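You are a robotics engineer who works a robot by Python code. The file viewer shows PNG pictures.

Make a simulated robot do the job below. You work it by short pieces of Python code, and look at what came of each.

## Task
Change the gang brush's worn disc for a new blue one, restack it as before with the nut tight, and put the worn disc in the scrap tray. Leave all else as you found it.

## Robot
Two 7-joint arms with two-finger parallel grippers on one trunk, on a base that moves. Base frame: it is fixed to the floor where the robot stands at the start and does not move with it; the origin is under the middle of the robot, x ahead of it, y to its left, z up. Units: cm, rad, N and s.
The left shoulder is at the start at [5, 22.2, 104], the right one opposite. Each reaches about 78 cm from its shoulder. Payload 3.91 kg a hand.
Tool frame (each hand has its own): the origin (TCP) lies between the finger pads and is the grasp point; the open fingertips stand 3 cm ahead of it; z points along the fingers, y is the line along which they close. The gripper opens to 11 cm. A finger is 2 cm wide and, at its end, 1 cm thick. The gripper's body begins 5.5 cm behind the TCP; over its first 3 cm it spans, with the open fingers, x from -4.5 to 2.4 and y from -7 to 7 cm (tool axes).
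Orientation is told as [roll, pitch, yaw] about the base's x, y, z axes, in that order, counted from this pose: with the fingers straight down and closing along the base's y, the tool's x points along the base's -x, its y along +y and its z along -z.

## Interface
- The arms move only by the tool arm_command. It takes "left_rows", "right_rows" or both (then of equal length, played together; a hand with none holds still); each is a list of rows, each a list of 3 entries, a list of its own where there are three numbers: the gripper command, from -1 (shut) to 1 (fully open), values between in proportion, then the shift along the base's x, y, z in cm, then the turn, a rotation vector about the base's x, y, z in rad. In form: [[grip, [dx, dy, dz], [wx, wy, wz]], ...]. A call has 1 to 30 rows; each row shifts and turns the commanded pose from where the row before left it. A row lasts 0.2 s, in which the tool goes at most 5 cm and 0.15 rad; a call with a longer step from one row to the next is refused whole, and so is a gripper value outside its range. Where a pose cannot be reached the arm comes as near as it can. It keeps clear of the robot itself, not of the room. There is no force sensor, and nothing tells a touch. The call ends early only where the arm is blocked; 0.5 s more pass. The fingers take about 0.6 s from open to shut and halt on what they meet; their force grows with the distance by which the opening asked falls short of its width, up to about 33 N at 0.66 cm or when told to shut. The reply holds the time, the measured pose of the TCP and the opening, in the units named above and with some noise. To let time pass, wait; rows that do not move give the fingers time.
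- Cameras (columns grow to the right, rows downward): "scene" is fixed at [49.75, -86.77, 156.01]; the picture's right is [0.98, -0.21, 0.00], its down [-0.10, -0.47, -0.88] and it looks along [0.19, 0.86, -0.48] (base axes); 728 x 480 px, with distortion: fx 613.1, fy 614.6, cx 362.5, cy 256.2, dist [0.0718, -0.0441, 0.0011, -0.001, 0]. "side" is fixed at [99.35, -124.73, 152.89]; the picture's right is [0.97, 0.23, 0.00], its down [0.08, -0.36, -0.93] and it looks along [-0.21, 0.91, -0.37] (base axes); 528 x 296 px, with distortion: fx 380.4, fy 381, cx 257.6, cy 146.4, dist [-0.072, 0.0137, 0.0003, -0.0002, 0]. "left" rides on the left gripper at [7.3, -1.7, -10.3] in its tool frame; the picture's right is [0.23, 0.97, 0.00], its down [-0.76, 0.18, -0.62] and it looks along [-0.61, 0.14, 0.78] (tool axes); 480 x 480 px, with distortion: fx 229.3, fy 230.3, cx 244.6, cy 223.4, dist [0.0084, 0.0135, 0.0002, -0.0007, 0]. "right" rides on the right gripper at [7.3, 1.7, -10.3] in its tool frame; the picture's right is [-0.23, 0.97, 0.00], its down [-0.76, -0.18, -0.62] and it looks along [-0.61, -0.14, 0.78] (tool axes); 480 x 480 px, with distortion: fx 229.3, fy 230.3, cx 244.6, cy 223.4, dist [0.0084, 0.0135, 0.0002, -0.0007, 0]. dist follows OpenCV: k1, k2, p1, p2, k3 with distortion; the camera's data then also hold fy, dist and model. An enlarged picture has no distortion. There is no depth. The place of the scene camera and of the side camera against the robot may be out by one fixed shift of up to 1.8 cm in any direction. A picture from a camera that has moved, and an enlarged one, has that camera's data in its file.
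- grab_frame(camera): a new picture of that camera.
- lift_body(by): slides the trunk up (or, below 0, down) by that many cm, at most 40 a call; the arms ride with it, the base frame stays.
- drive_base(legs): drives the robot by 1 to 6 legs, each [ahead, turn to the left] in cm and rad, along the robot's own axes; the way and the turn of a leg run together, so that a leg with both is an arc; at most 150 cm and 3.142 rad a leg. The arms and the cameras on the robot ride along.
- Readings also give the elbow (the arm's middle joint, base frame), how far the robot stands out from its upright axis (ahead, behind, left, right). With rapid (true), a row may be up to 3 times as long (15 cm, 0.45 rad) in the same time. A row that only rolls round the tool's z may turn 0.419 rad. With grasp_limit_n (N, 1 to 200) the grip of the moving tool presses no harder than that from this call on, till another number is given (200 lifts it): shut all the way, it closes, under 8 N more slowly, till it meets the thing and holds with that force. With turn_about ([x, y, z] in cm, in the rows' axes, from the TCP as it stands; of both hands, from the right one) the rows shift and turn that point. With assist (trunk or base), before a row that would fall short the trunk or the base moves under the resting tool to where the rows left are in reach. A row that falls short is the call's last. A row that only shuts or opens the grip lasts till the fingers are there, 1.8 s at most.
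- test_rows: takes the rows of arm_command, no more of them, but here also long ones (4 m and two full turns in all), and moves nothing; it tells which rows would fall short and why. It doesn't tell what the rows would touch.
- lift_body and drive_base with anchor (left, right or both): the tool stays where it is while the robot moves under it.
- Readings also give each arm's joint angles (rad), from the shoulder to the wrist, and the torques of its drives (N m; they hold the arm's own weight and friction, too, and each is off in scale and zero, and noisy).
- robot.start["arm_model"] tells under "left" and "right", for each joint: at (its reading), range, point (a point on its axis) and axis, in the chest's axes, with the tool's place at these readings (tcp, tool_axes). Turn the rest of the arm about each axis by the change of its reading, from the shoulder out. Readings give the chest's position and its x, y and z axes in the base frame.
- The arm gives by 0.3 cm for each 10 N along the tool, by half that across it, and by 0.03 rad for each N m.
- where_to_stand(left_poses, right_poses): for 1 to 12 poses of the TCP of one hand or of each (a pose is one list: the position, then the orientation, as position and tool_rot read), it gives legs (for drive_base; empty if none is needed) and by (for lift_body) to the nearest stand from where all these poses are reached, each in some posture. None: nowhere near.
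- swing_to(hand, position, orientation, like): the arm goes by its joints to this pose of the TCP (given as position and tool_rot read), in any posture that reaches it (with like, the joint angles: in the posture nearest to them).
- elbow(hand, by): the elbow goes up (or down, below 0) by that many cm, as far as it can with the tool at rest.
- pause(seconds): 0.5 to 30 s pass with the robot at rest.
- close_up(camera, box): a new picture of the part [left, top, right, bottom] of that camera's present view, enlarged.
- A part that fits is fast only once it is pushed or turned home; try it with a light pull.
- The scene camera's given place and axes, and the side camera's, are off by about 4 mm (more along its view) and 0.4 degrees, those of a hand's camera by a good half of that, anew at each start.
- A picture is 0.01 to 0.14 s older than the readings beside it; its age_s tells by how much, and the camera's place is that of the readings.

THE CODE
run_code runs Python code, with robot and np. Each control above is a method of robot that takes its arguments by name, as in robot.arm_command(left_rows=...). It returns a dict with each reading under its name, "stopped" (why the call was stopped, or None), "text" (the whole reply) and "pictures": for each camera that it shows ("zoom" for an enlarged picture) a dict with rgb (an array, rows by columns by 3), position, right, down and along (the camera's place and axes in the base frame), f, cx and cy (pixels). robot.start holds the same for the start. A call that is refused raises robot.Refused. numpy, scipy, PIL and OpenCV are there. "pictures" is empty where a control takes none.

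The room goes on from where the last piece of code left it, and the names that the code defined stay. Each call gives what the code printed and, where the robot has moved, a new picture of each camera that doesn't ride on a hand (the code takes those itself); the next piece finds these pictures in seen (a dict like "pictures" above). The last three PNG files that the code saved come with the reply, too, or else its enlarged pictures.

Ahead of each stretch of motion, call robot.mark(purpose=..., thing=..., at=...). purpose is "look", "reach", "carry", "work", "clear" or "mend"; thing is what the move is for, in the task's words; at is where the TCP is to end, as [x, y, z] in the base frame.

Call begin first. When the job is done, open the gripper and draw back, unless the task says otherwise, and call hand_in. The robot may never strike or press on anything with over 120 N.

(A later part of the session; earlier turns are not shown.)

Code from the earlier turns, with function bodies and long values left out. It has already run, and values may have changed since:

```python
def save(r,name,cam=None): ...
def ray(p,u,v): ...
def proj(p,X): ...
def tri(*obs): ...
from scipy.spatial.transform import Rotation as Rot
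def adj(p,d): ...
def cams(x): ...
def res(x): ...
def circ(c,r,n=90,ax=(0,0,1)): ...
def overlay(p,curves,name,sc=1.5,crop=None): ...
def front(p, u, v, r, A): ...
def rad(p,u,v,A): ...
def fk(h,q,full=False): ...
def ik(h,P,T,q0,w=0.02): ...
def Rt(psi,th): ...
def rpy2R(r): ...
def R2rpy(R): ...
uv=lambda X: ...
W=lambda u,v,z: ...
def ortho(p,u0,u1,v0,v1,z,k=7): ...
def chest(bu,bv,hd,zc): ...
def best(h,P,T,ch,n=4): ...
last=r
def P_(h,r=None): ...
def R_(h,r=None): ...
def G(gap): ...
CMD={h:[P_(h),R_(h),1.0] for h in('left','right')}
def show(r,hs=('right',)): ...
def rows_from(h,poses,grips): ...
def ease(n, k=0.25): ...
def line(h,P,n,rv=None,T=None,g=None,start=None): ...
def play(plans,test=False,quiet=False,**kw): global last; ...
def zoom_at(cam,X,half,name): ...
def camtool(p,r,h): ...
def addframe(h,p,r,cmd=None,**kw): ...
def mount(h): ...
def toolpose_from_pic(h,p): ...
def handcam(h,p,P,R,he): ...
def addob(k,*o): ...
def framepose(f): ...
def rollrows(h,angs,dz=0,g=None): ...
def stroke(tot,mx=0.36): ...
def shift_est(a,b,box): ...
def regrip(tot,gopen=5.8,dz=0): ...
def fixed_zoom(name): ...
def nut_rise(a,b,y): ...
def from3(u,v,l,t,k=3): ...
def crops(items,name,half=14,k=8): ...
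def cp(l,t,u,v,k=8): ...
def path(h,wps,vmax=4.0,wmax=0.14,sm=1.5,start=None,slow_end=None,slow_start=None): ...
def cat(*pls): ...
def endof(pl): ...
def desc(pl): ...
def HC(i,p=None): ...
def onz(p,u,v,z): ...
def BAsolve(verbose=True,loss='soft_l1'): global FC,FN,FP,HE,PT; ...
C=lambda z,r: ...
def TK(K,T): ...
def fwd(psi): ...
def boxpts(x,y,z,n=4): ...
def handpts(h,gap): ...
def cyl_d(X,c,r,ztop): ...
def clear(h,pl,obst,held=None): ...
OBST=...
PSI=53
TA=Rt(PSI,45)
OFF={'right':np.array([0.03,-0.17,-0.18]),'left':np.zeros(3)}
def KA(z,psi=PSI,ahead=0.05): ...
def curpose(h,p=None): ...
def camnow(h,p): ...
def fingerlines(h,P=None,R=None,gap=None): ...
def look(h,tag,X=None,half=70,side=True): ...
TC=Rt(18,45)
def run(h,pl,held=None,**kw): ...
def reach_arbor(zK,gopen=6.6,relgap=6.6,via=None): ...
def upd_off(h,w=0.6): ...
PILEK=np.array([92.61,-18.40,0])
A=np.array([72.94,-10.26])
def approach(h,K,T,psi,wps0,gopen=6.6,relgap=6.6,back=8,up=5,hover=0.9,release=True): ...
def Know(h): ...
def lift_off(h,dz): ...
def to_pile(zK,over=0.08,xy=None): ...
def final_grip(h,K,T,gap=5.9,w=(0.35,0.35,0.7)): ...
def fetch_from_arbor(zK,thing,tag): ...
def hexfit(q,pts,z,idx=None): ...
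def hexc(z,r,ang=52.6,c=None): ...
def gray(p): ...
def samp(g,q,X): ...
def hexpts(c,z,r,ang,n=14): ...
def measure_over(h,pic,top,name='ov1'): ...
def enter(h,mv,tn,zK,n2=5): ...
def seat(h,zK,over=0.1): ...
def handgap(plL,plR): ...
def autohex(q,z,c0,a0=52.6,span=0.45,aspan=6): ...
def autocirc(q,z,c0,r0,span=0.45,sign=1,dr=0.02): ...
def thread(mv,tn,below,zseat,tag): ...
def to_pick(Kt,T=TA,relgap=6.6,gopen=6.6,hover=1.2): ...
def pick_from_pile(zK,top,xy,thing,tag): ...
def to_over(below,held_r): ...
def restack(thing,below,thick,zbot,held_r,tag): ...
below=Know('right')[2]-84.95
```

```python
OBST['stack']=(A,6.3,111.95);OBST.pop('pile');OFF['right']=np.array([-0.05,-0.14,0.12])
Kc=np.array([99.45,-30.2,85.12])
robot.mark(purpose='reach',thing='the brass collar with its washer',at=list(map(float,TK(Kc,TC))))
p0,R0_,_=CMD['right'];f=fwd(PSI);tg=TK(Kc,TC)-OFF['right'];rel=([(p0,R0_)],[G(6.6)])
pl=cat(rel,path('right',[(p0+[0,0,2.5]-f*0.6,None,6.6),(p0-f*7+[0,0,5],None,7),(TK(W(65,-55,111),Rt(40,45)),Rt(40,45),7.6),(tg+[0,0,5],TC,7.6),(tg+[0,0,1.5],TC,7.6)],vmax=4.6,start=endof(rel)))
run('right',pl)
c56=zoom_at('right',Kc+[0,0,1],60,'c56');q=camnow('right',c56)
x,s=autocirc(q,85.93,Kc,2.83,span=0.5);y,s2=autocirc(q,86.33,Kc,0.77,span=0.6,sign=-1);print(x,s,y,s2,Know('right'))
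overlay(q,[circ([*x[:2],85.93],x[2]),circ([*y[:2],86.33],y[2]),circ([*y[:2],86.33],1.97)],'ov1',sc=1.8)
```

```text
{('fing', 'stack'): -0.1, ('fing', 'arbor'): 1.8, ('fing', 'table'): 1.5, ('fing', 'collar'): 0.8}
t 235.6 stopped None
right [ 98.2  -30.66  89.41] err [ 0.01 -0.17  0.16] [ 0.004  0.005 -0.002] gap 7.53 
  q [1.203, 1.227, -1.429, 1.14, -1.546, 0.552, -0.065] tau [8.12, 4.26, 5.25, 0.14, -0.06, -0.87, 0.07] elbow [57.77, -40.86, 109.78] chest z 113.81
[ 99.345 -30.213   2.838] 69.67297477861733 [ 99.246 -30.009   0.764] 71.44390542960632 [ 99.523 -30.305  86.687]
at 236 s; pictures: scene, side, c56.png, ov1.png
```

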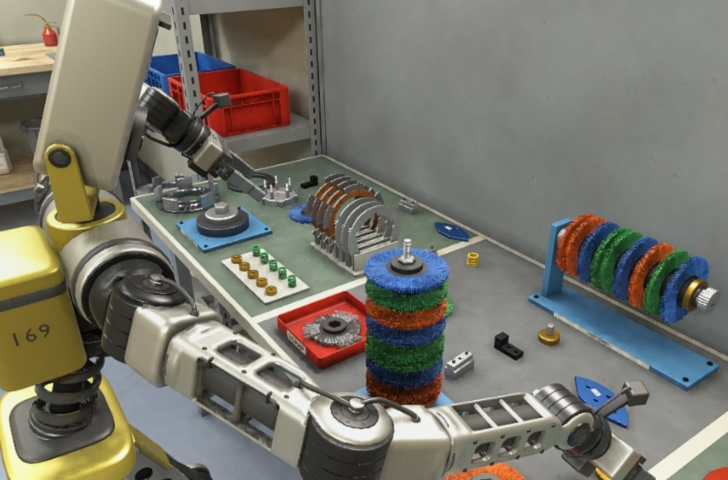

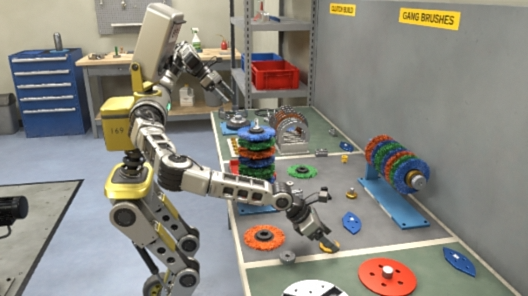

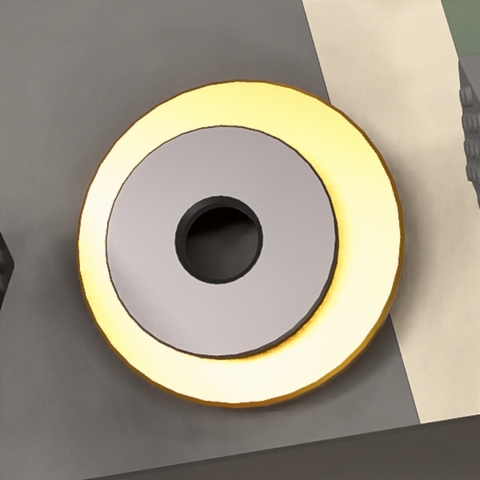

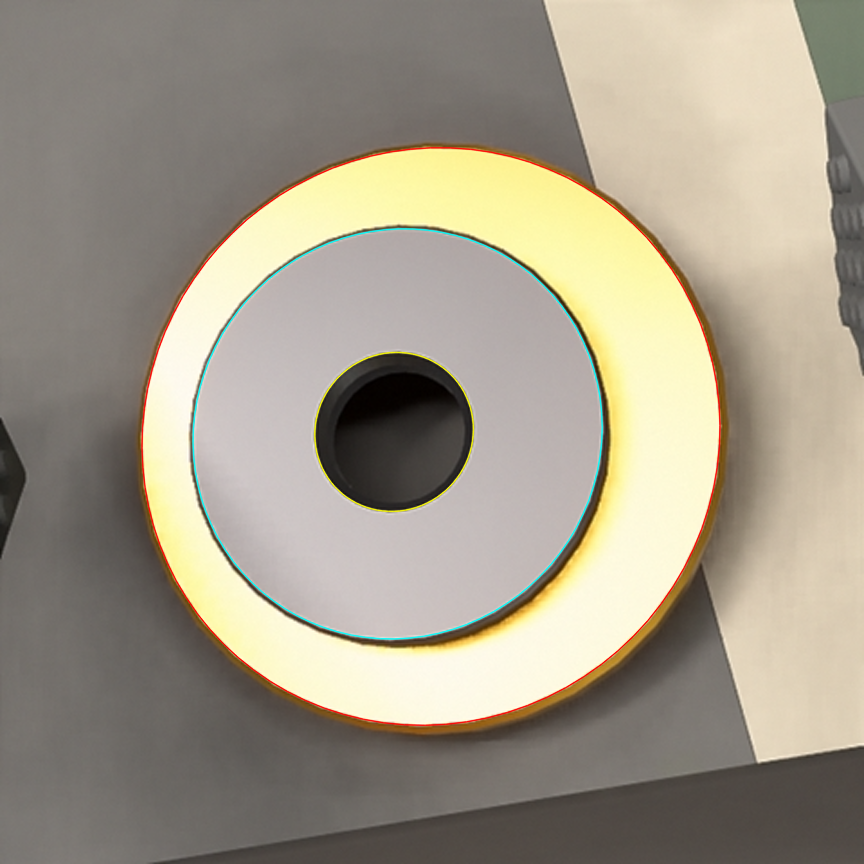

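```python
final_grip('right',np.r_[x[:2],85.17]+fwd(18)*0.05,TC,gap=6.9,w=(1,1,.8))
Kc2=Know('right');below=Kc2[2]-84.95;print(Kc2,below)
assert last['right_finger_gap']>5.5
robot.mark(purpose='carry',thing='the brass collar with its washer back onto the arbor',at=list(map(float,TK(KA(112.83+below),TA))))
OFF['right']=np.array([-0.03,-0.14,0.05])
p0=CMD['right'][0];tg=TK(KA(117.0+below),TA)-OFF['right']
pl=path('right',[(p0+[0,0,10],None,None),(TK(W(70,-52,117.8),Rt(42,45)),Rt(42,45),None),(tg+[0,0,0.8],TA,None),(tg,TA,None)],vmax=4.2)
run('right',pl,held=(2.9,-below))
c57,d57=look('right','57',half=60)
q=camnow('right',c57);K=Know('right');zb=K[2]-below
x,s=autocirc(q,zb+1.0,K,2.83,span=0.5);y,s2=autocirc(q,zb+1.4,K,0.77,span=0.6,sign=-1);w,s3=autocirc(q,116.26,A,0.5);print(x,s,y,s2,w,s3)
overlay(q,[circ([*x[:2],zb+1],x[2]),circ([*y[:2],zb+1.4],y[2]),circ([*w[:2],116.26],w[2])],'ov1',sc=1.8)
```

```text
t 237.2 stopped None
right [ 97.96 -30.48  87.93] err [-0.1  -0.1   0.18] [ 0.004  0.004 -0.004] gap 5.7 
  q [1.168, 1.216, -1.433, 1.131, -1.539, 0.513, -0.068] tau [7.95, 4.2, 4.99, -0.01, -0.01, -0.79, -0.02] elbow [57.94, -40.42, 109.43] chest z 113.8
[ 99.305 -30.164  85.172] 0.22247707858025478
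{('fing', 'arbor'): 1.2, ('fing', 'table'): 0.2, ('fing', 'collar'): -0.7, ('body', 'nut'): 3.2, ('body', 'table'): 3.8, ('held', 'arbor'): 1.1, ('held', 'table'): 0.1, ('held', 'collar'): -0.3}
t 240.9 stopped None
right [ 72.25 -11.35 120.2 ] err [ 0.08 -0.17  0.28] [ 0.003  0.01  -0.003] gap 5.7 
  q [1.744, 1.367, -0.998, 2.077, -1.335, 1.426, 0.265] tau [5.54, -0.57, 4.85, -2.26, -0.24, -1.26, -0.05] elbow [54.86, -43.48, 116.64] chest z 113.95
K [ 73.077 -10.268 117.415] off [ 0.1   -0.193  0.247]
[ 73.084 -10.221   2.851] 71.28940867676663 [ 73.108 -10.026   0.769] 73.25624509870435 [ 73.444 -10.193   0.034] 27.193661215571563
at 241 s; pictures: scene, side, c57.png, d57.png, ov1.png
```

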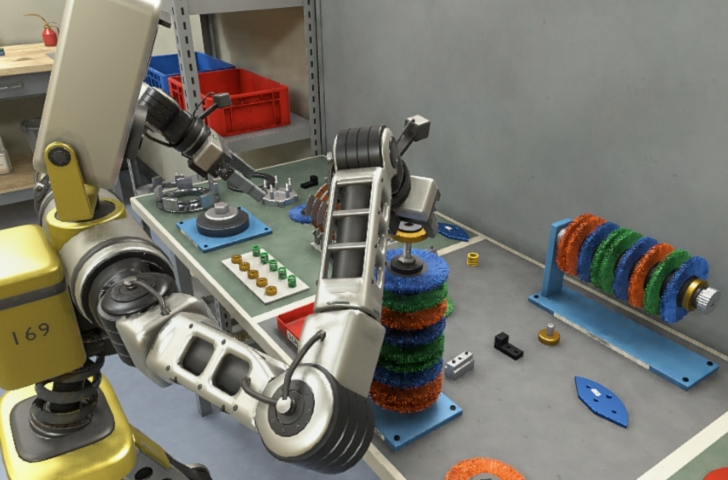

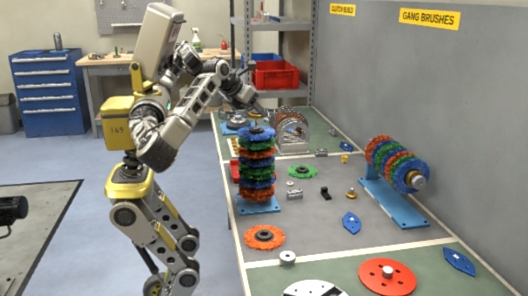

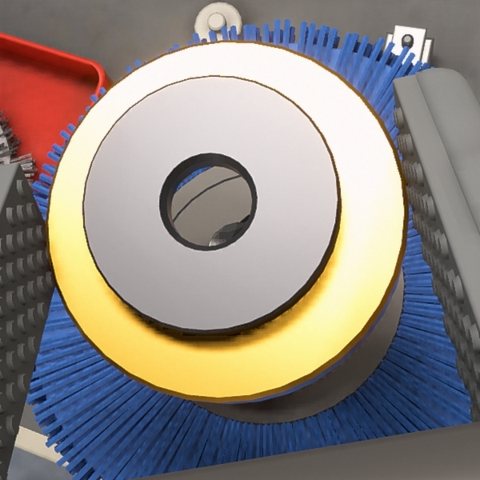

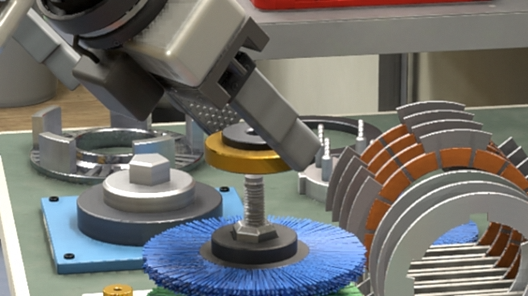

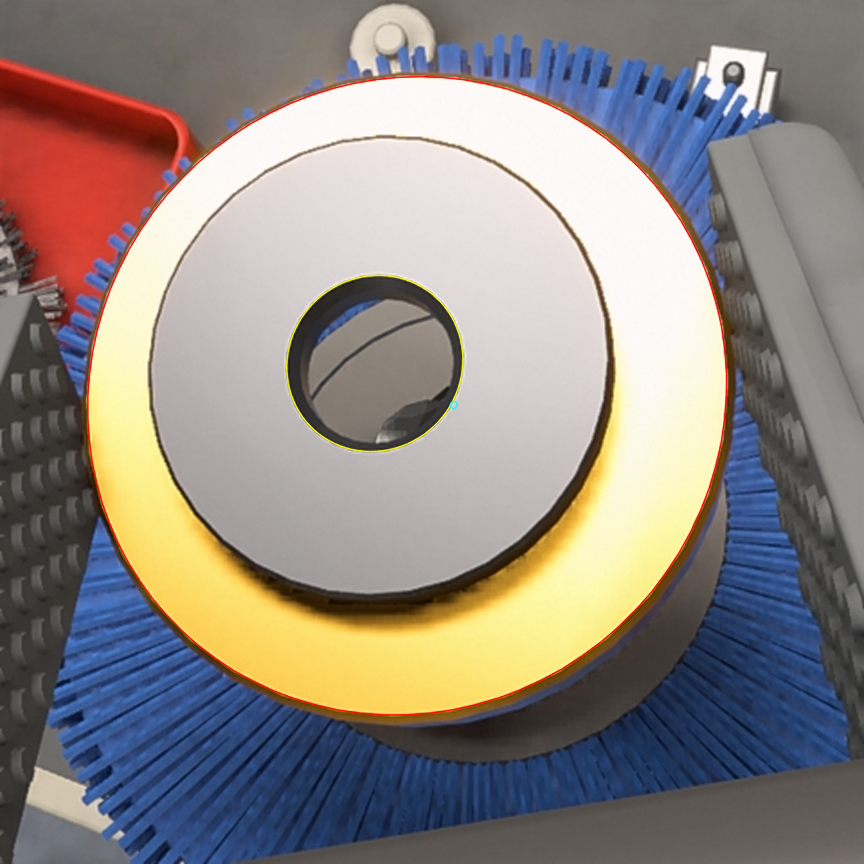

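```python
p,R,g=CMD['right'];p1=p+[-0.18,-0.2,0]
pl=([(p1+[0,0,-d],R) for d in (0.4,1.0,1.5,1.9,2.3,2.6)],[g]*6)
play({'right':pl})
c58,d58=look('right','58',half=60)
q=camnow('right',c58);K=Know('right');zb=K[2]-below
x,s=autocirc(q,zb+1.0,K,2.83,span=0.5);y,s2=autocirc(q,zb+1.4,K,0.77,span=0.6,sign=-1);w,s3=autocirc(q,116.26,A,0.5,span=.25);print(x,s,y,s2,w,s3)
overlay(q,[circ([*x[:2],zb+1],x[2]),circ([*y[:2],zb+1.4],y[2]),circ([*w[:2],116.26],w[2])],'ov1',sc=1.8)
```

```text
t 242.4 stopped None
right [ 71.79 -11.47 117.4 ] err [-0.2  -0.09  0.08] [ 0.002  0.009 -0.004] gap 5.7 
  q [1.682, 1.436, -1.021, 2.15, -1.353, 1.34, 0.253] tau [5.27, -0.25, 5.03, -2.04, -0.24, -1.21, 0.02] elbow [53.3, -44.24, 115.91] chest z 113.95
K [ 72.737 -10.459 114.654] off [-0.066 -0.18   0.087]
[ 72.744 -10.411   2.851] 70.28251225483085 [ 72.813 -10.206   0.769] 71.81971949317551 [ 72.898 -10.285   0.502] 72.01640420587673
at 242 s; pictures: scene, side, c58.png, d58.png, ov1.png
```

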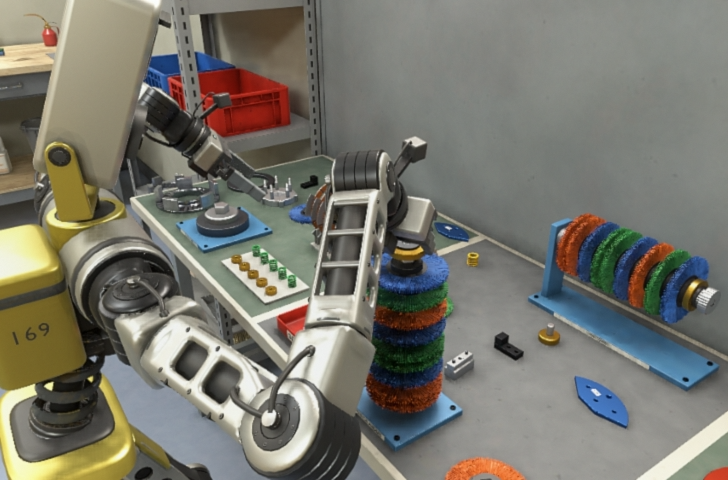

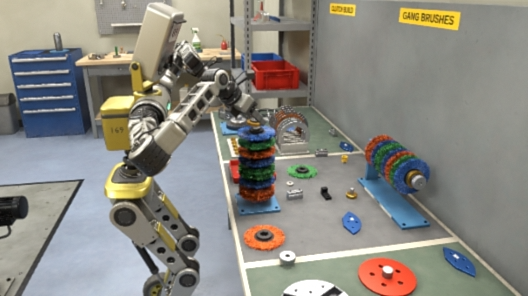

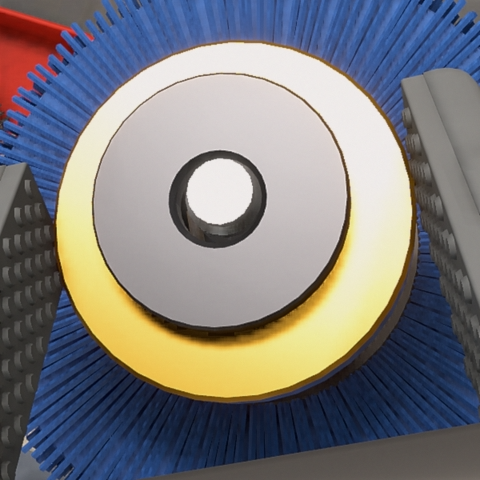

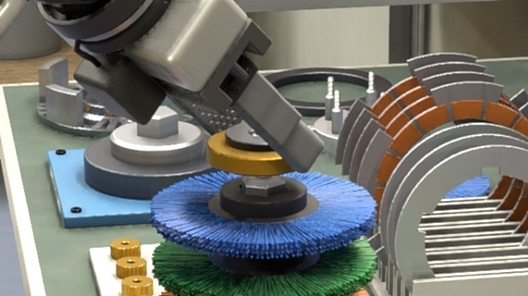

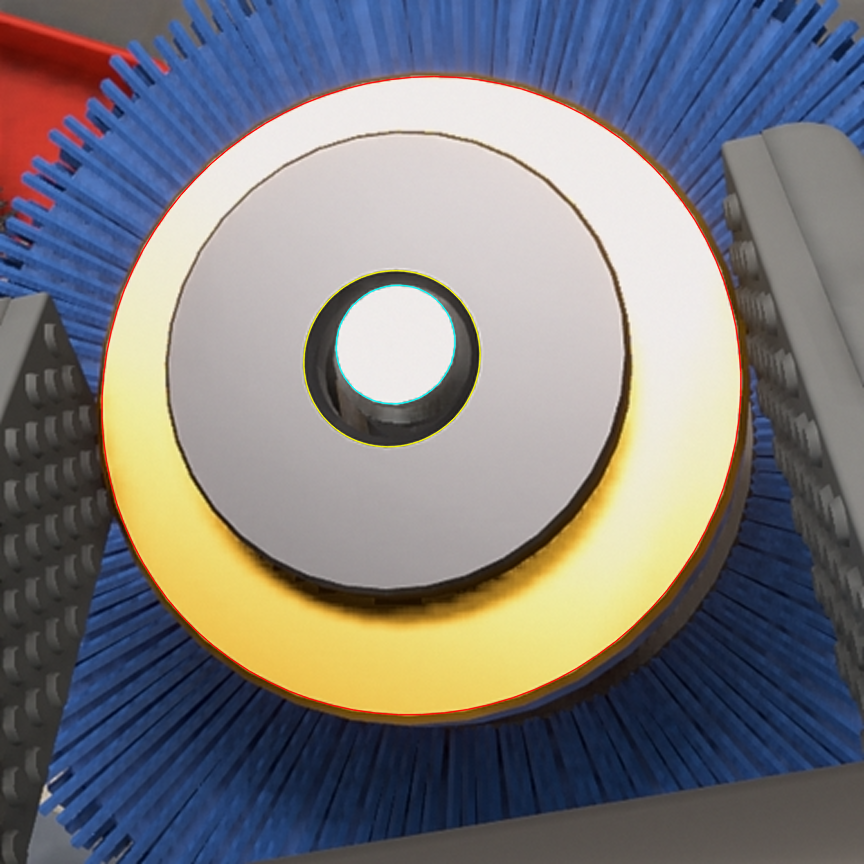

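```python
p,R,g=CMD['right'];p1=p+np.r_[w[:2]-x[:2],0];D_=K[2]-(112.83+below)+0.1
pl=([(p1+[0,0,-D_*a],R) for a in (0.15,0.4,0.65,0.87,1.0)],[g]*5)
play({'right':pl})
c59,d59=look('right','59',half=60);s59=fixed_zoom('s59')
```

```text
t 243.7 stopped None
right [ 72.16 -11.48 115.87] err [ 0.02 -0.22  0.25] [ 0.002  0.007 -0.004] gap 5.7 
  q [1.641, 1.464, -1.042, 2.18, -1.375, 1.283, 0.243] tau [4.99, -0.7, 5.03, -2.0, -0.27, -0.94, 0.02] elbow [52.75, -44.78, 115.67] chest z 113.95
K [ 72.973 -10.425 113.063] off [ 0.018 -0.275  0.196]
at 244 s; pictures: scene, side, c59.png, d59.png, s59.png
```

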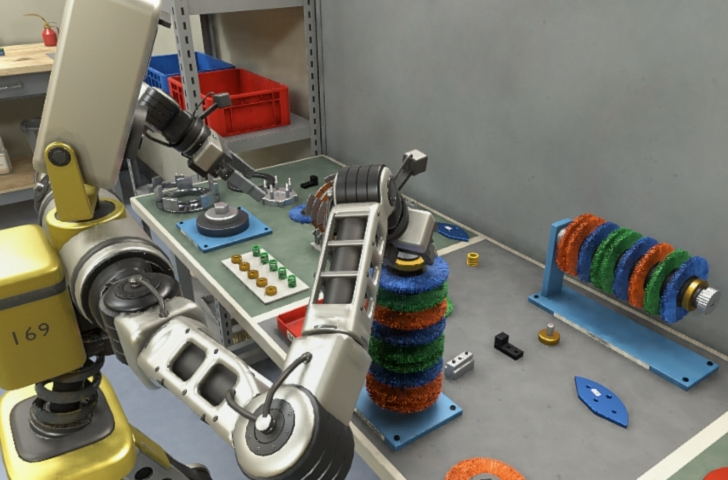

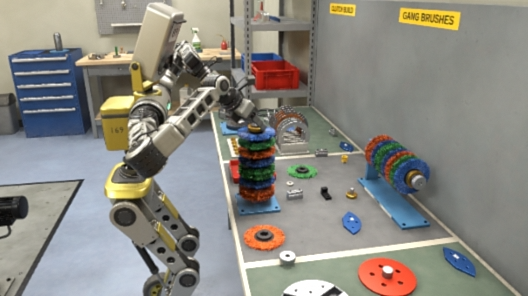

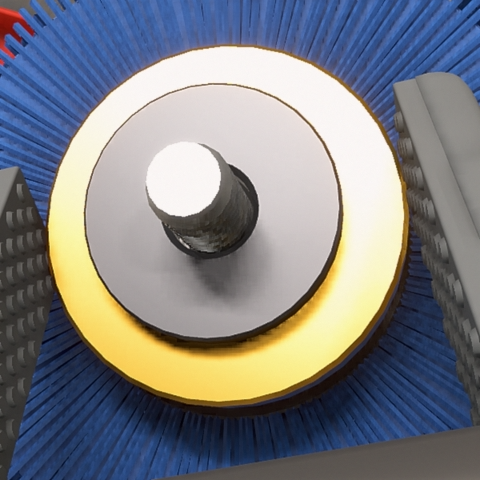

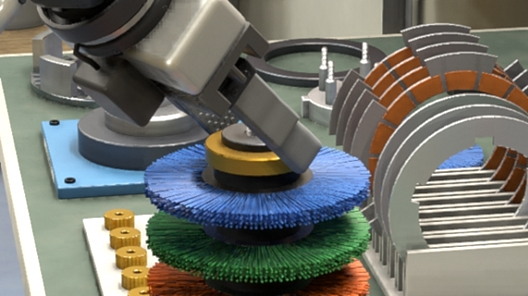

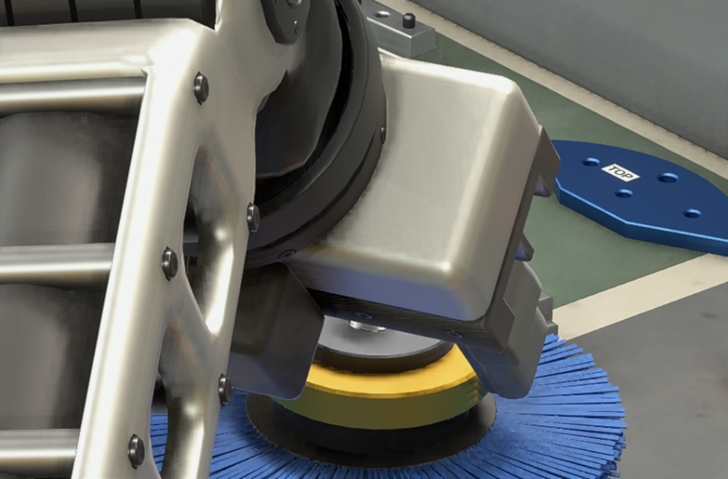

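```python
OBST.pop('collar');OBST['col']=(A,2.9,114.3)
OFF['right']=np.array([-0.03,-0.18,0.15])
NP=np.array([88.04,-38.85,88.3]);TN=Rt(95,0);OBST['nut']=(NP,2.2,86.95)
robot.mark(purpose='reach',thing='the nut',at=list(map(float,NP)))
p0,R0_,_=CMD['right'];f=fwd(PSI);tg=NP-OFF['right'];rel=([(p0,R0_)],[G(7.4)])
pl=cat(rel,path('right',[(p0+[0,0,3]-f*1,None,7.4),(p0-f*6+[0,0,6],Rt(55,40),7.4),(W(62,-58,114),Rt(72,20),7),(tg+[0,0,9],TN,6.6),(tg+[0,0,2.6],TN,6.6)],vmax=4.6,start=endof(rel)))
run('right',pl)
c60=zoom_at('right',[NP[0],NP[1],86.9],50,'c60');q=camnow('right',c60)
y,s2=autocirc(q,86.95,NP,0.7,span=0.6,sign=-1);print(y,s2,curpose('right')[0])
overlay(q,[circ([*y[:2],86.95],y[2]),circ([*y[:2],86.95],2.2)],'ov1',sc=1.8)
s60=fixed_zoom('s60')
```

```text
{('fing', 'stack'): 0.8, ('fing', 'arbor'): 2.4, ('fing', 'nut'): 1.3, ('fing', 'ospare'): 3.0, ('fing', 'table'): 2.8, ('fing', 'col'): 0.8}
t 247.6 stopped None
right [ 87.94 -38.96  91.07] err [-0.13 -0.29  0.32] [-0.     0.002 -0.005] gap 6.57 
  q [1.33, 1.183, -1.328, 0.911, -1.653, 1.532, -1.564] tau [7.45, 3.07, 4.1, 0.01, 0.02, -0.1, -0.07] elbow [59.21, -39.36, 111.44] chest z 114.04
[ 88.247 -38.848   0.662] 45.89992414120993 [ 88.086 -38.968  91.021]
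at 248 s; pictures: scene, side, c60.png, ov1.png, s60.png
```

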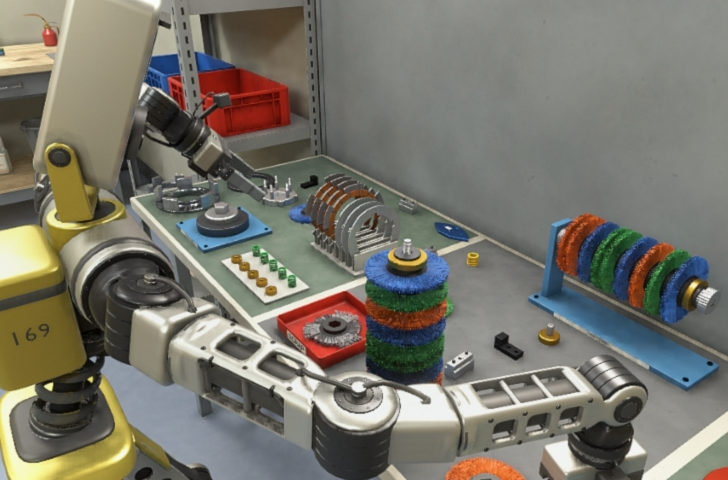

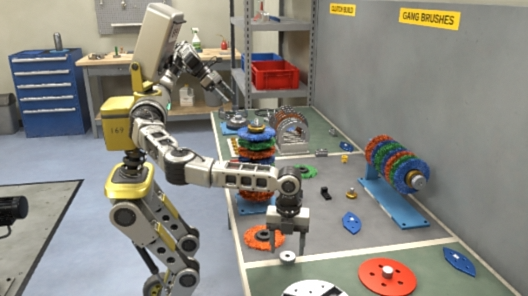

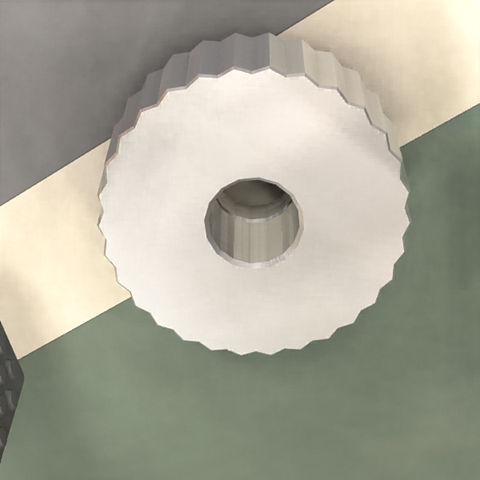

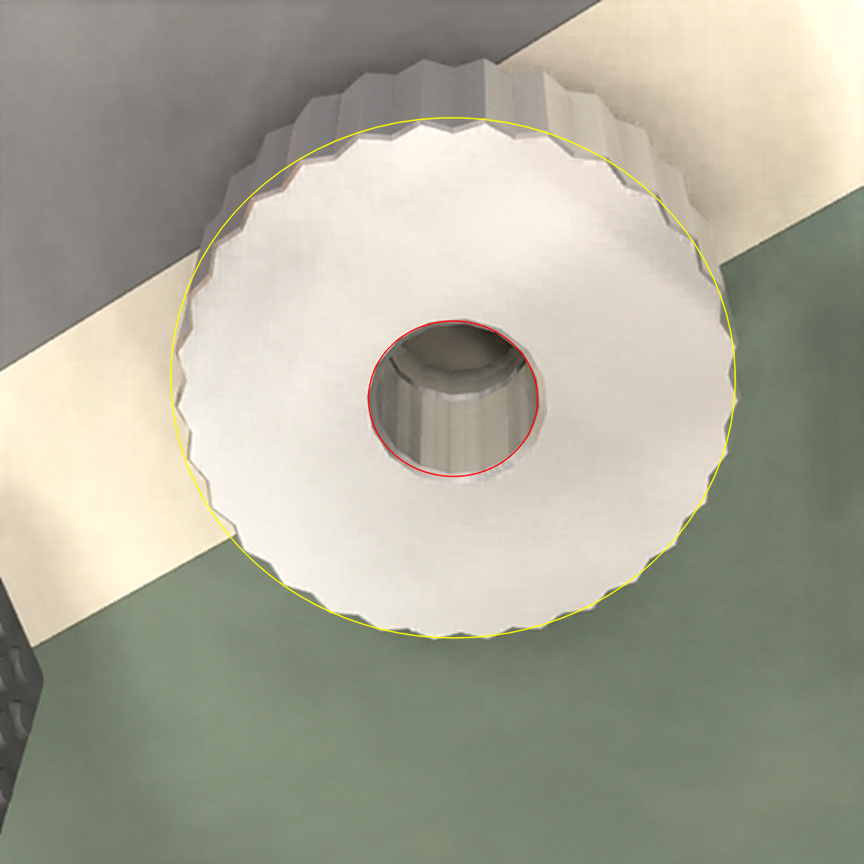

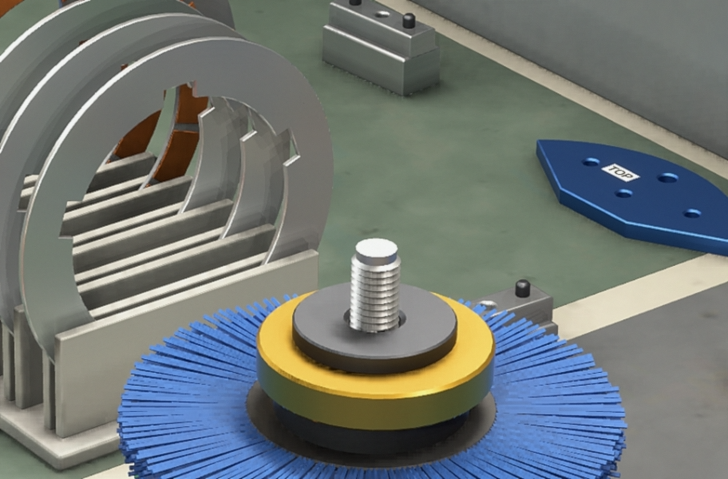

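```python
upd_off('right',1.0)
po,gr=line('right',np.array([88.22,-38.87,88.2])-OFF['right'],4,g=G(5.5))
play({'right':(po+[po[-1]]*2,gr+[gr[-1],-1])})
Pn=curpose('right')[0];NUTTOP=86.95-Pn[2];print(Pn,NUTTOP)
assert 4.1<last['right_finger_gap']<4.5
robot.mark(purpose='carry',thing='the nut onto the arbor',at=[72.92,-10.26,118.4])
OFF['right']=np.array([0.0,-0.18,0.1])
p0=CMD['right'][0];tg=np.array([72.92,-10.26,116.26+0.6+2.0-NUTTOP])-OFF['right']
pl=path('right',[(p0+[0,0,12],[0,0,0.1],None),(W(63.5,-54,122),[0,0,1.1],None),(tg+[0,0,2],[0,0,0.8],None),(tg,None,None)],vmax=4.4,wmax=0.14)
print(len(pl[0]));clear('right',pl,OBST);t=play({'right':pl},test=True)
```

```text
t 249.7 stopped None
right [ 88.14 -38.59  88.2 ] err [-0.06 -0.02  0.27] [-0.     0.002 -0.005] gap 4.33 
  q [1.267, 1.159, -1.333, 0.883, -1.637, 1.464, -1.569] tau [7.78, 4.14, 4.27, 0.25, 0.03, 0.07, -0.01] elbow [59.7, -38.87, 110.2] chest z 114.03
[ 88.229 -38.677  88.091] -1.1414352423403642
21
{('fing', 'arbor'): 1.0, ('fing', 'nut'): -0.1, ('fing', 'ospare'): 3.3, ('fing', 'table'): 0.3, ('fing', 'col'): 2.6}
every row is in reach
at 250 s; pictures: scene, side
```

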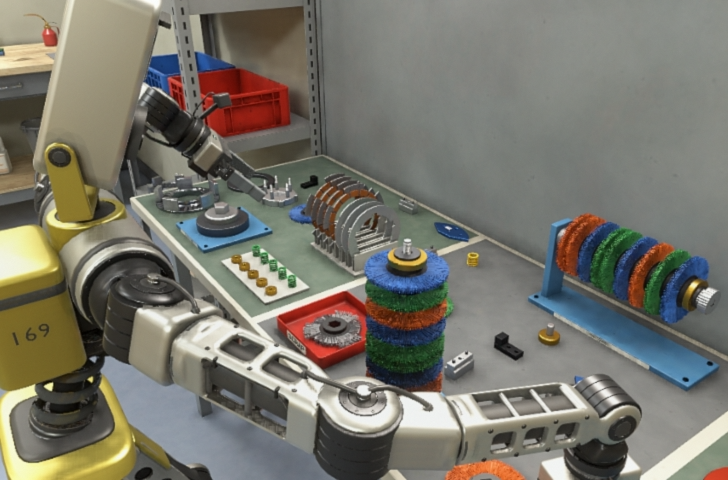

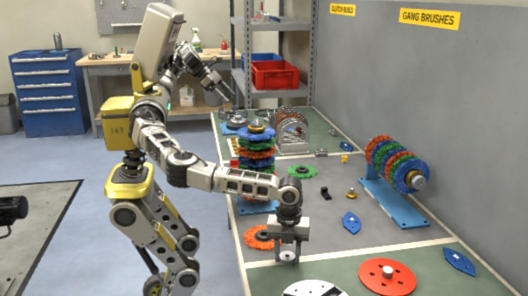

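```python
play({'right':pl})
c61=zoom_at('right',[*A,118.8],60,'c61');q=camnow('right',c61);P,R=curpose('right');zt=P[2]+NUTTOP
y,s2=autocirc(q,zt,P,0.7,span=0.5,sign=-1);x,s=autocirc(q,zt,P,2.12,span=0.5,dr=0.08);print(P,y,s2,x,s)
overlay(q,[circ([*y[:2],zt],y[2]),circ([*x[:2],zt],2.18),C(114.27,1.97),C(113.85,2.85)],'ov1',sc=1.8)
s61=fixed_zoom('s61');d61=save(robot.close_up(camera='side',box=[225,100,285,135]),'d61')
```

```text
t 254.2 stopped None
right [ 72.83 -10.34 120.16] err [-0.09 -0.26  0.26] [ 0.004  0.005 -0.005] gap 4.33 
  q [2.407, 0.853, -1.897, 1.578, -1.023, 1.885, -2.562] tau [8.07, -4.06, 4.66, -2.75, -0.06, -0.01, 0.04] elbow [58.47, -33.81, 129.08] chest z 114.04
[ 72.878 -10.304 120.077] [ 73.098 -10.208   0.702] 64.25568173342816 [ 73.175 -10.169   2.124] 49.723504558668445
at 254 s; pictures: scene, side, ov1.png, s61.png, d61.png
```

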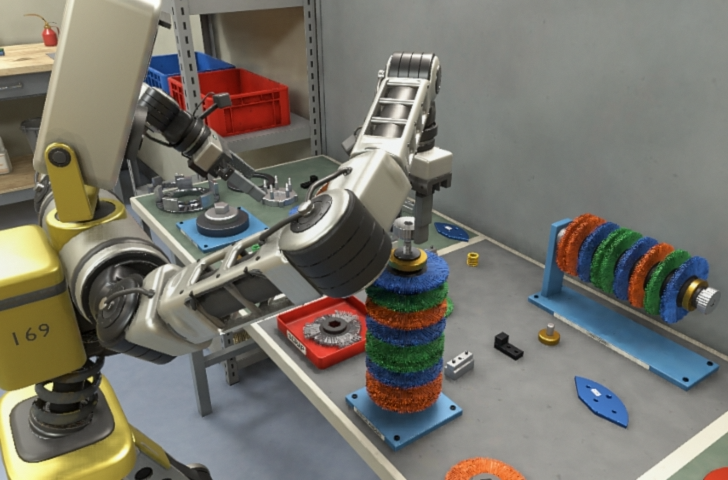

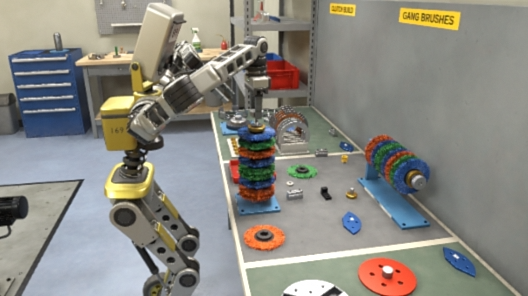

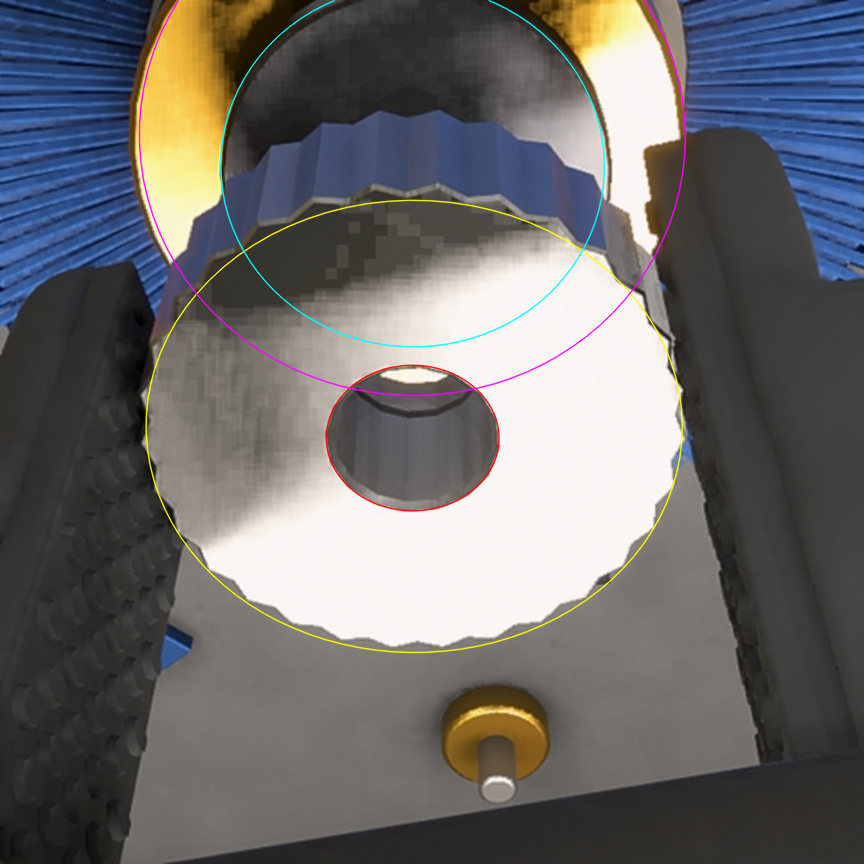

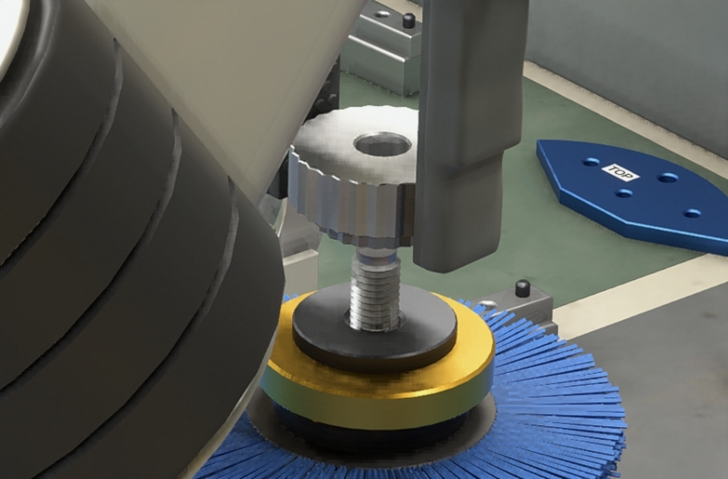

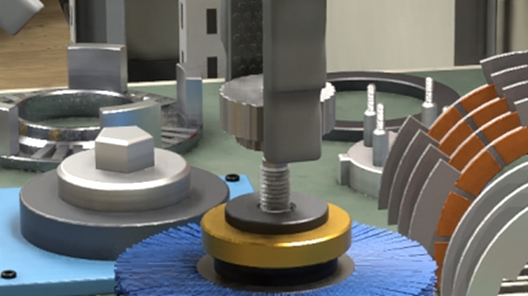

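```python
X,e=tri((q,*proj(q,[*y[:2],zt])[0]),(adj(s61,FC['S']),382,144));print(X,e)
Xn=np.r_[(X[:2]+y[:2])/2,X[2]];NOFF=R.T@(Xn-P);print('nut in tool',NOFF)
AX=np.array([72.93,-10.26]);p,Rc,g=CMD['right'];p1=p+np.r_[AX-Xn[:2],0];D_=Xn[2]-117.0
pl=([(p1+[0,0,-d],Rc) for d in (0.15,0.45,0.8,1.15,1.5,D_-0.1,D_)],[g]*7)
play({'right':pl})
s62=fixed_zoom('s62');c62=zoom_at('right',[*A,117],60,'c62');print(curpose('right')[0])
```

```text
[ 73.04 -10.22 118.97] [0.03, 0.03]
nut in tool [-0.213 -0.023  1.106]
t 255.7 stopped None
right [ 72.74 -10.3  118.2 ] err [-0.04 -0.17  0.27] [ 0.002  0.    -0.007] gap 4.33 
  q [2.381, 0.881, -1.902, 1.635, -1.045, 1.848, -2.541] tau [7.12, -3.24, 4.49, -2.45, -0.15, -0.31, -0.1] elbow [58.92, -34.08, 128.48] chest z 114.05
[ 72.761 -10.347 118.185]
at 256 s; pictures: scene, side, s62.png, c62.png
```

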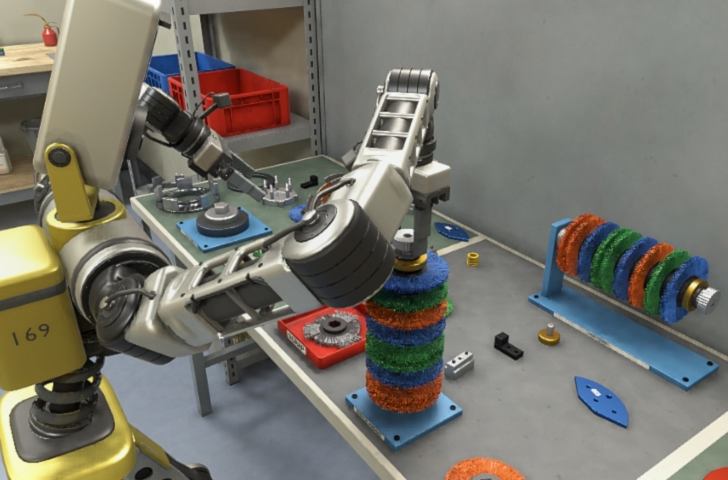

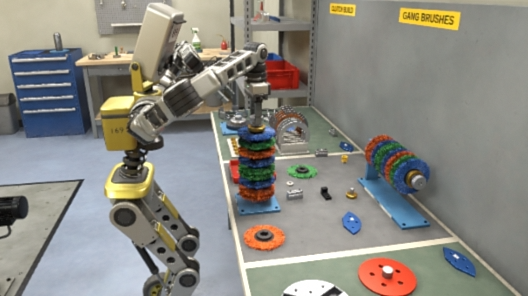

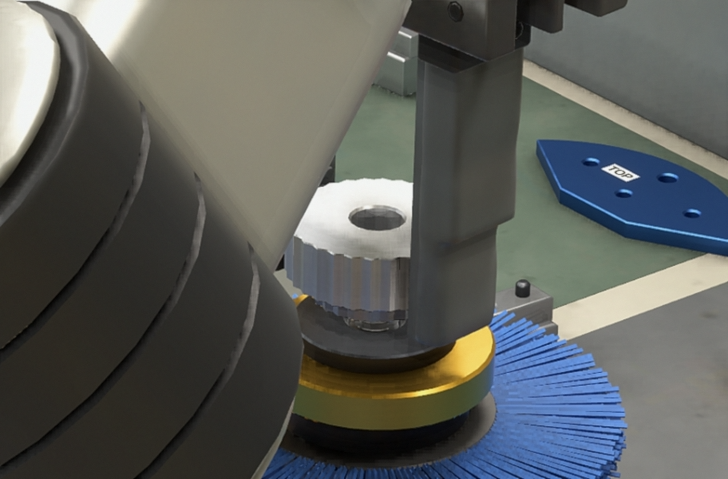

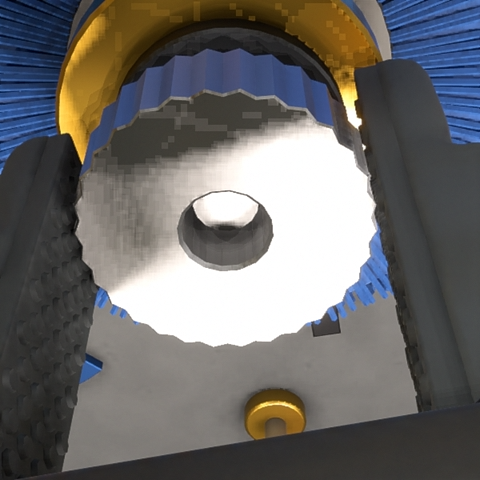

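```python
robot.mark(purpose='work',thing='the nut: screw it on and tighten it',at=[72.93,-10.26,117.5])
def screwrows(angs,dz,press=0.0,piv=None,g=-1):
    p,R,_=CMD['right'];c=np.cumsum(angs);o=R@(piv if piv is not None else np.zeros(3));o[2]=0;out=[]
    for i,a in enumerate(c):
        Q=Rot.from_euler('z',a).as_matrix()
        out.append((p+o-Q@o+[0,0,dz*a/c[-1]-press*min(1,(i+1)/2)],Q@R))
    return out,[g]*len(out)
s=np.r_[-0.05,-0.1,-0.15,-0.2,-0.25,[-0.3]*14,-0.25,-0.15,-0.07];print(s.sum())
play({'right':screwrows(s,-0.15,press=0.18,piv=NOFF)},rapid=True);TIN=-s.sum()
s63=fixed_zoom('s63');c63=zoom_at('right',[*A,117],60,'c63');print(nut_rise(s62,s63,218))
```

```text
-5.42
t 260.5 stopped None
right [ 72.77 -10.42 118.03] err [-0.14 -0.17  0.43] [-0.004  0.004 -0.006] gap 4.31 
  q [2.595, 0.799, -2.229, 1.63, -0.916, 1.707, 2.779] tau [6.44, -5.26, 3.89, -2.08, 0.33, -1.18, 0.08] elbow [56.63, -33.24, 131.95] chest z 114.02
(-1, -5, 0.89)
at 261 s; pictures: scene, side, s63.png, c63.png
```

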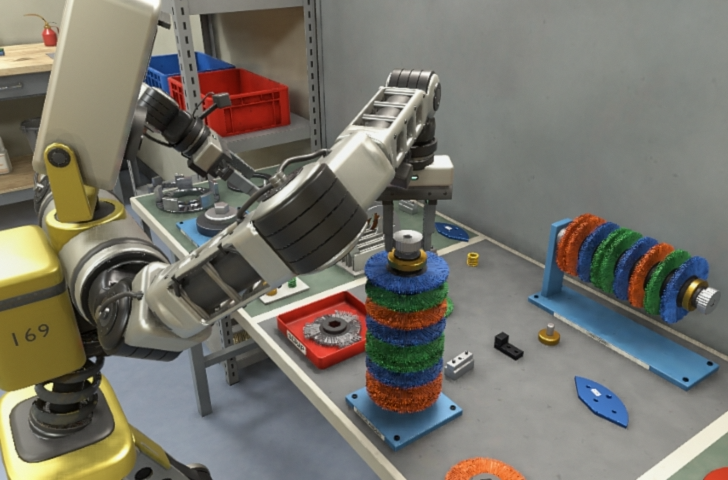

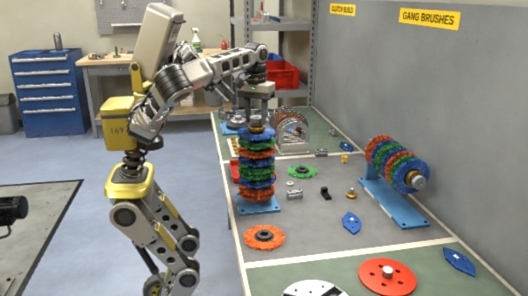

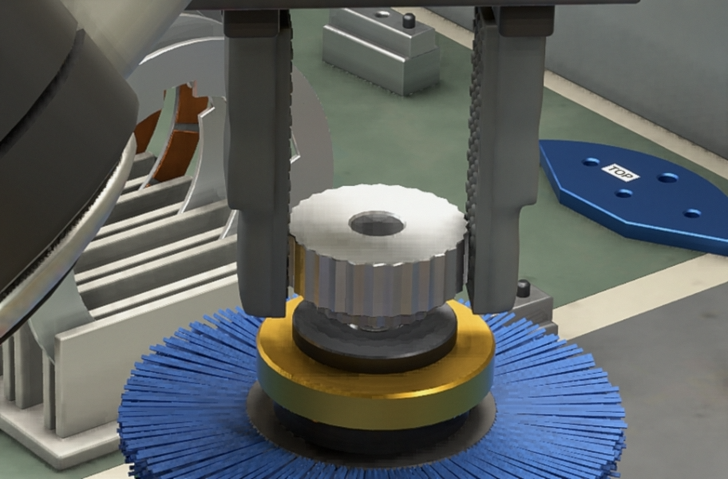

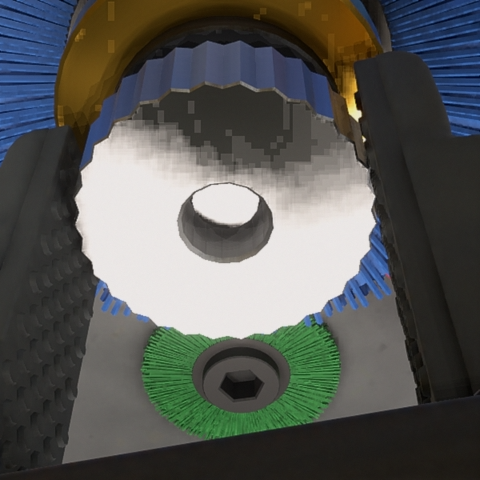

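```python
def regrip2(tot,xy,dz=0,gopen=5.8):
    p,R,_=CMD['right'];c=np.cumsum(stroke(tot,0.41));p1=np.r_[xy,p[2]+dz]
    po=[(p+(p1-p)*a/c[-1],Rot.from_euler('z',a).as_matrix()@R) for a in c]
    return [(p,R)]+po+[po[-1]],[G(gopen)]*(len(po)+1)+[-1]
sp=s63;nut_y=223
for i in range(3):
    r=play({'right':regrip2(5.45,[73.0,-10.07],dz=0.03)},rapid=True)
    r=play({'right':screwrows(stroke(-5.45),-0.18)},rapid=True);TIN+=5.45
    sn=fixed_zoom('s64');d=nut_rise(sp,sn,nut_y);nut_y-=d[1];sp=sn
    print(round(TIN/6.283,2),d,nut_y)
    if r['stopped'] or not(-7<=d[1]<=-4) or abs(r['right_joint torques'][6])>0.3: break
c64=zoom_at('right',[*A,116.5],60,'c64')
```

```text
t 265.3 stopped None
right [ 73.12 -10.17 117.68] err [ 0.12 -0.1   0.05] [ 0.003  0.004 -0.002] gap 4.33 
  q [2.248, 0.897, -1.731, 1.627, -1.115, 1.913, -2.541] tau [7.99, -2.4, 4.55, -2.75, -0.41, 0.44, -0.08] elbow [60.49, -33.85, 125.93] chest z 113.91
t 269.5 stopped None
right [ 72.8  -10.19 117.58] err [-0.2  -0.12  0.13] [ 0.003  0.001 -0.011] gap 4.33 
  q [2.597, 0.798, -2.244, 1.637, -0.909, 1.684, 2.78] tau [8.34, -3.59, 3.86, -4.59, -0.82, 0.01, 0.07] elbow [56.52, -33.49, 131.89] chest z 113.91
1.73 (0, -5, 0.95) 228
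t 274.2 stopped None
right [ 73.13 -10.2  117.65] err [ 0.13 -0.13  0.17] [ 0.002  0.001 -0.002] gap 4.33 
  q [2.255, 0.899, -1.74, 1.632, -1.114, 1.909, -2.539] tau [8.02, -2.75, 4.48, -2.14, -0.08, 0.63, 0.05] elbow [60.41, -33.81, 126.1] chest z 113.81
t 278.4 stopped None
right [ 72.92 -10.08 117.55] err [-0.08 -0.01  0.25] [ 0.003  0.001 -0.004] gap 4.33 
  q [2.597, 0.799, -2.246, 1.642, -0.911, 1.681, 2.775] tau [7.69, -3.46, 3.36, -4.53, -0.69, 0.19, 0.09] elbow [56.43, -33.22, 132.03] chest z 113.89
2.6 (-1, -4, 0.85) 232
t 283.2 stopped None
right [ 73.   -10.19 117.43] err [ 0.   -0.12  0.1 ] [ 0.003  0.005 -0.002] gap 4.33 
  q [2.251, 0.902, -1.745, 1.639, -1.115, 1.902, -2.543] tau [7.84, -2.3, 4.3, -2.85, -0.41, 0.46, -0.03] elbow [60.48, -33.7, 126.25] chest z 113.84
t 287.3 stopped None
right [ 72.93 -10.12 117.31] err [-0.07 -0.05  0.16] [0.002 0.001 0.003] gap 4.33 
  q [2.606, 0.794, -2.264, 1.646, -0.904, 1.669, 2.763] tau [6.98, -4.23, 3.68, -3.67, -0.23, -0.25, 0.08] elbow [56.38, -33.39, 132.37] chest z 113.85
3.46 (-1, -2, 0.84) 234
at 287 s; pictures: scene, side, s64.png, c64.png
```

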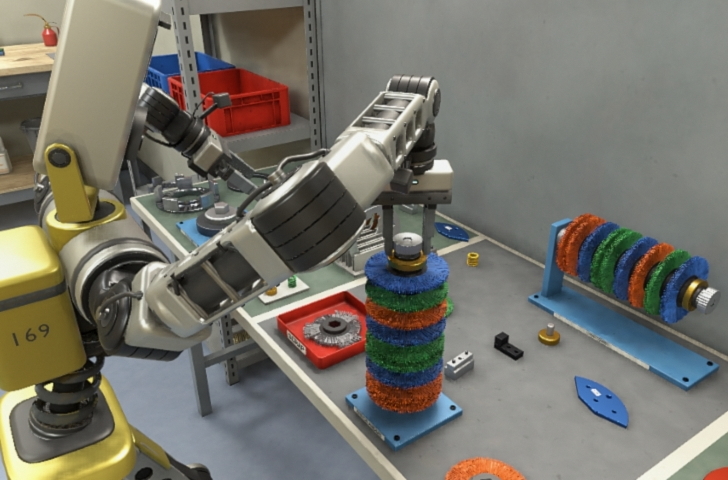

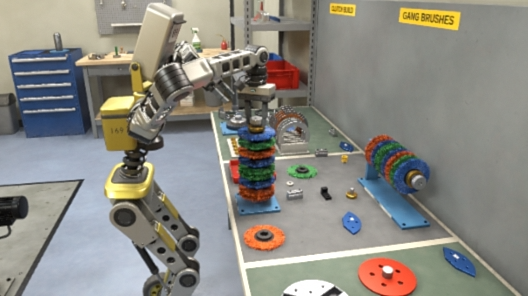

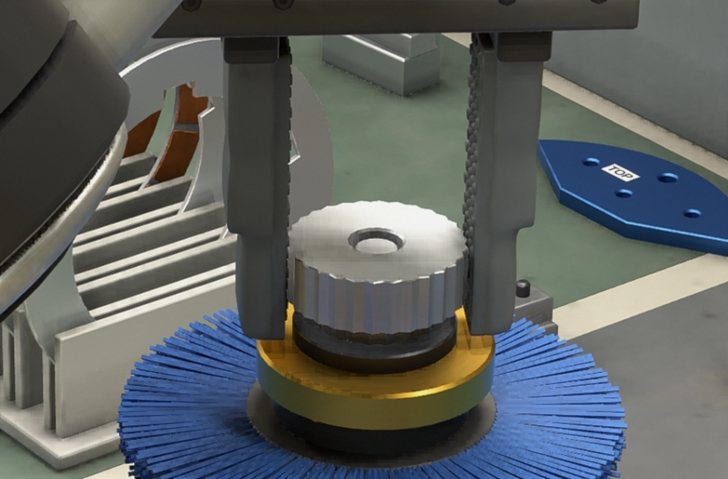

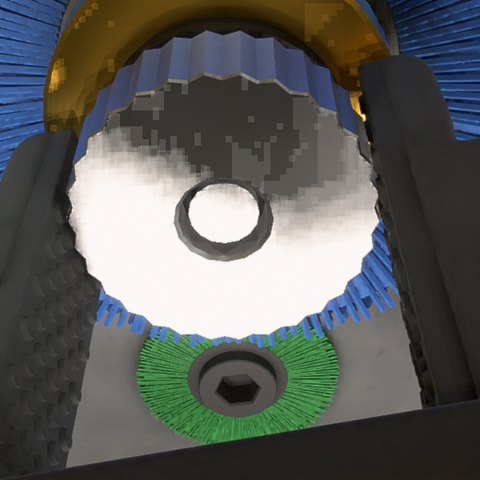

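```python
r=play({'right':regrip2(5.45,[73.0,-10.09],dz=0.05)},rapid=True)
r=play({'right':screwrows(stroke(-2.7),-0.08)},rapid=True);TIN+=2.7
def tq(r): return r['right_joint torques'][6],round(float(Rot.from_matrix(R_('right',r)@CMD['right'][1].T).as_rotvec()[2]),3)
print(tq(r))
c65=save(robot.close_up(camera='right',box=[185,135,305,255]),'c65')
for i in range(5):
    if abs(tq(r)[0])>0.6: break
    r=play({'right':screwrows(np.array([-.11,-.11,-.08]),-0.008)},quiet=True);TIN+=0.3
    print(round(TIN,2),tq(r),r['right_finger_gap'])
c66=save(robot.close_up(camera='right',box=[185,135,305,255]),'c66');d66=save(robot.close_up(camera='side',box=[225,100,285,135]),'d66')
```

```text
t 292.1 stopped None
right [ 72.99 -10.06 117.27] err [-0.01  0.03  0.07] [ 0.004 -0.001  0.003] gap 4.34 
  q [2.272, 0.902, -1.773, 1.644, -1.108, 1.887, -2.546] tau [7.89, -3.35, 4.63, -2.33, -0.06, 0.08, 0.06] elbow [59.97, -34.33, 126.47] chest z 113.83
t 294.5 stopped None
right [ 72.73 -10.36 117.18] err [-0.27 -0.27  0.06] [-0.003  0.001 -0.007] gap 4.34 
  q [2.508, 0.845, -2.114, 1.653, -0.979, 1.742, 0.075] tau [7.54, -5.02, 4.36, -3.45, -0.19, -1.24, 0.1] elbow [57.77, -34.01, 130.25] chest z 113.92
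(0.1, -0.007)
24.77 (0.24, -0.0) 4.34
25.07 (0.54, 0.012) 4.34
25.37 (0.41, 0.007) 4.37
25.67 (0.55, 0.007) 4.31
25.97 (0.73, 0.016) 4.32
at 299 s; pictures: scene, side, c65.png, c66.png, d66.png
```

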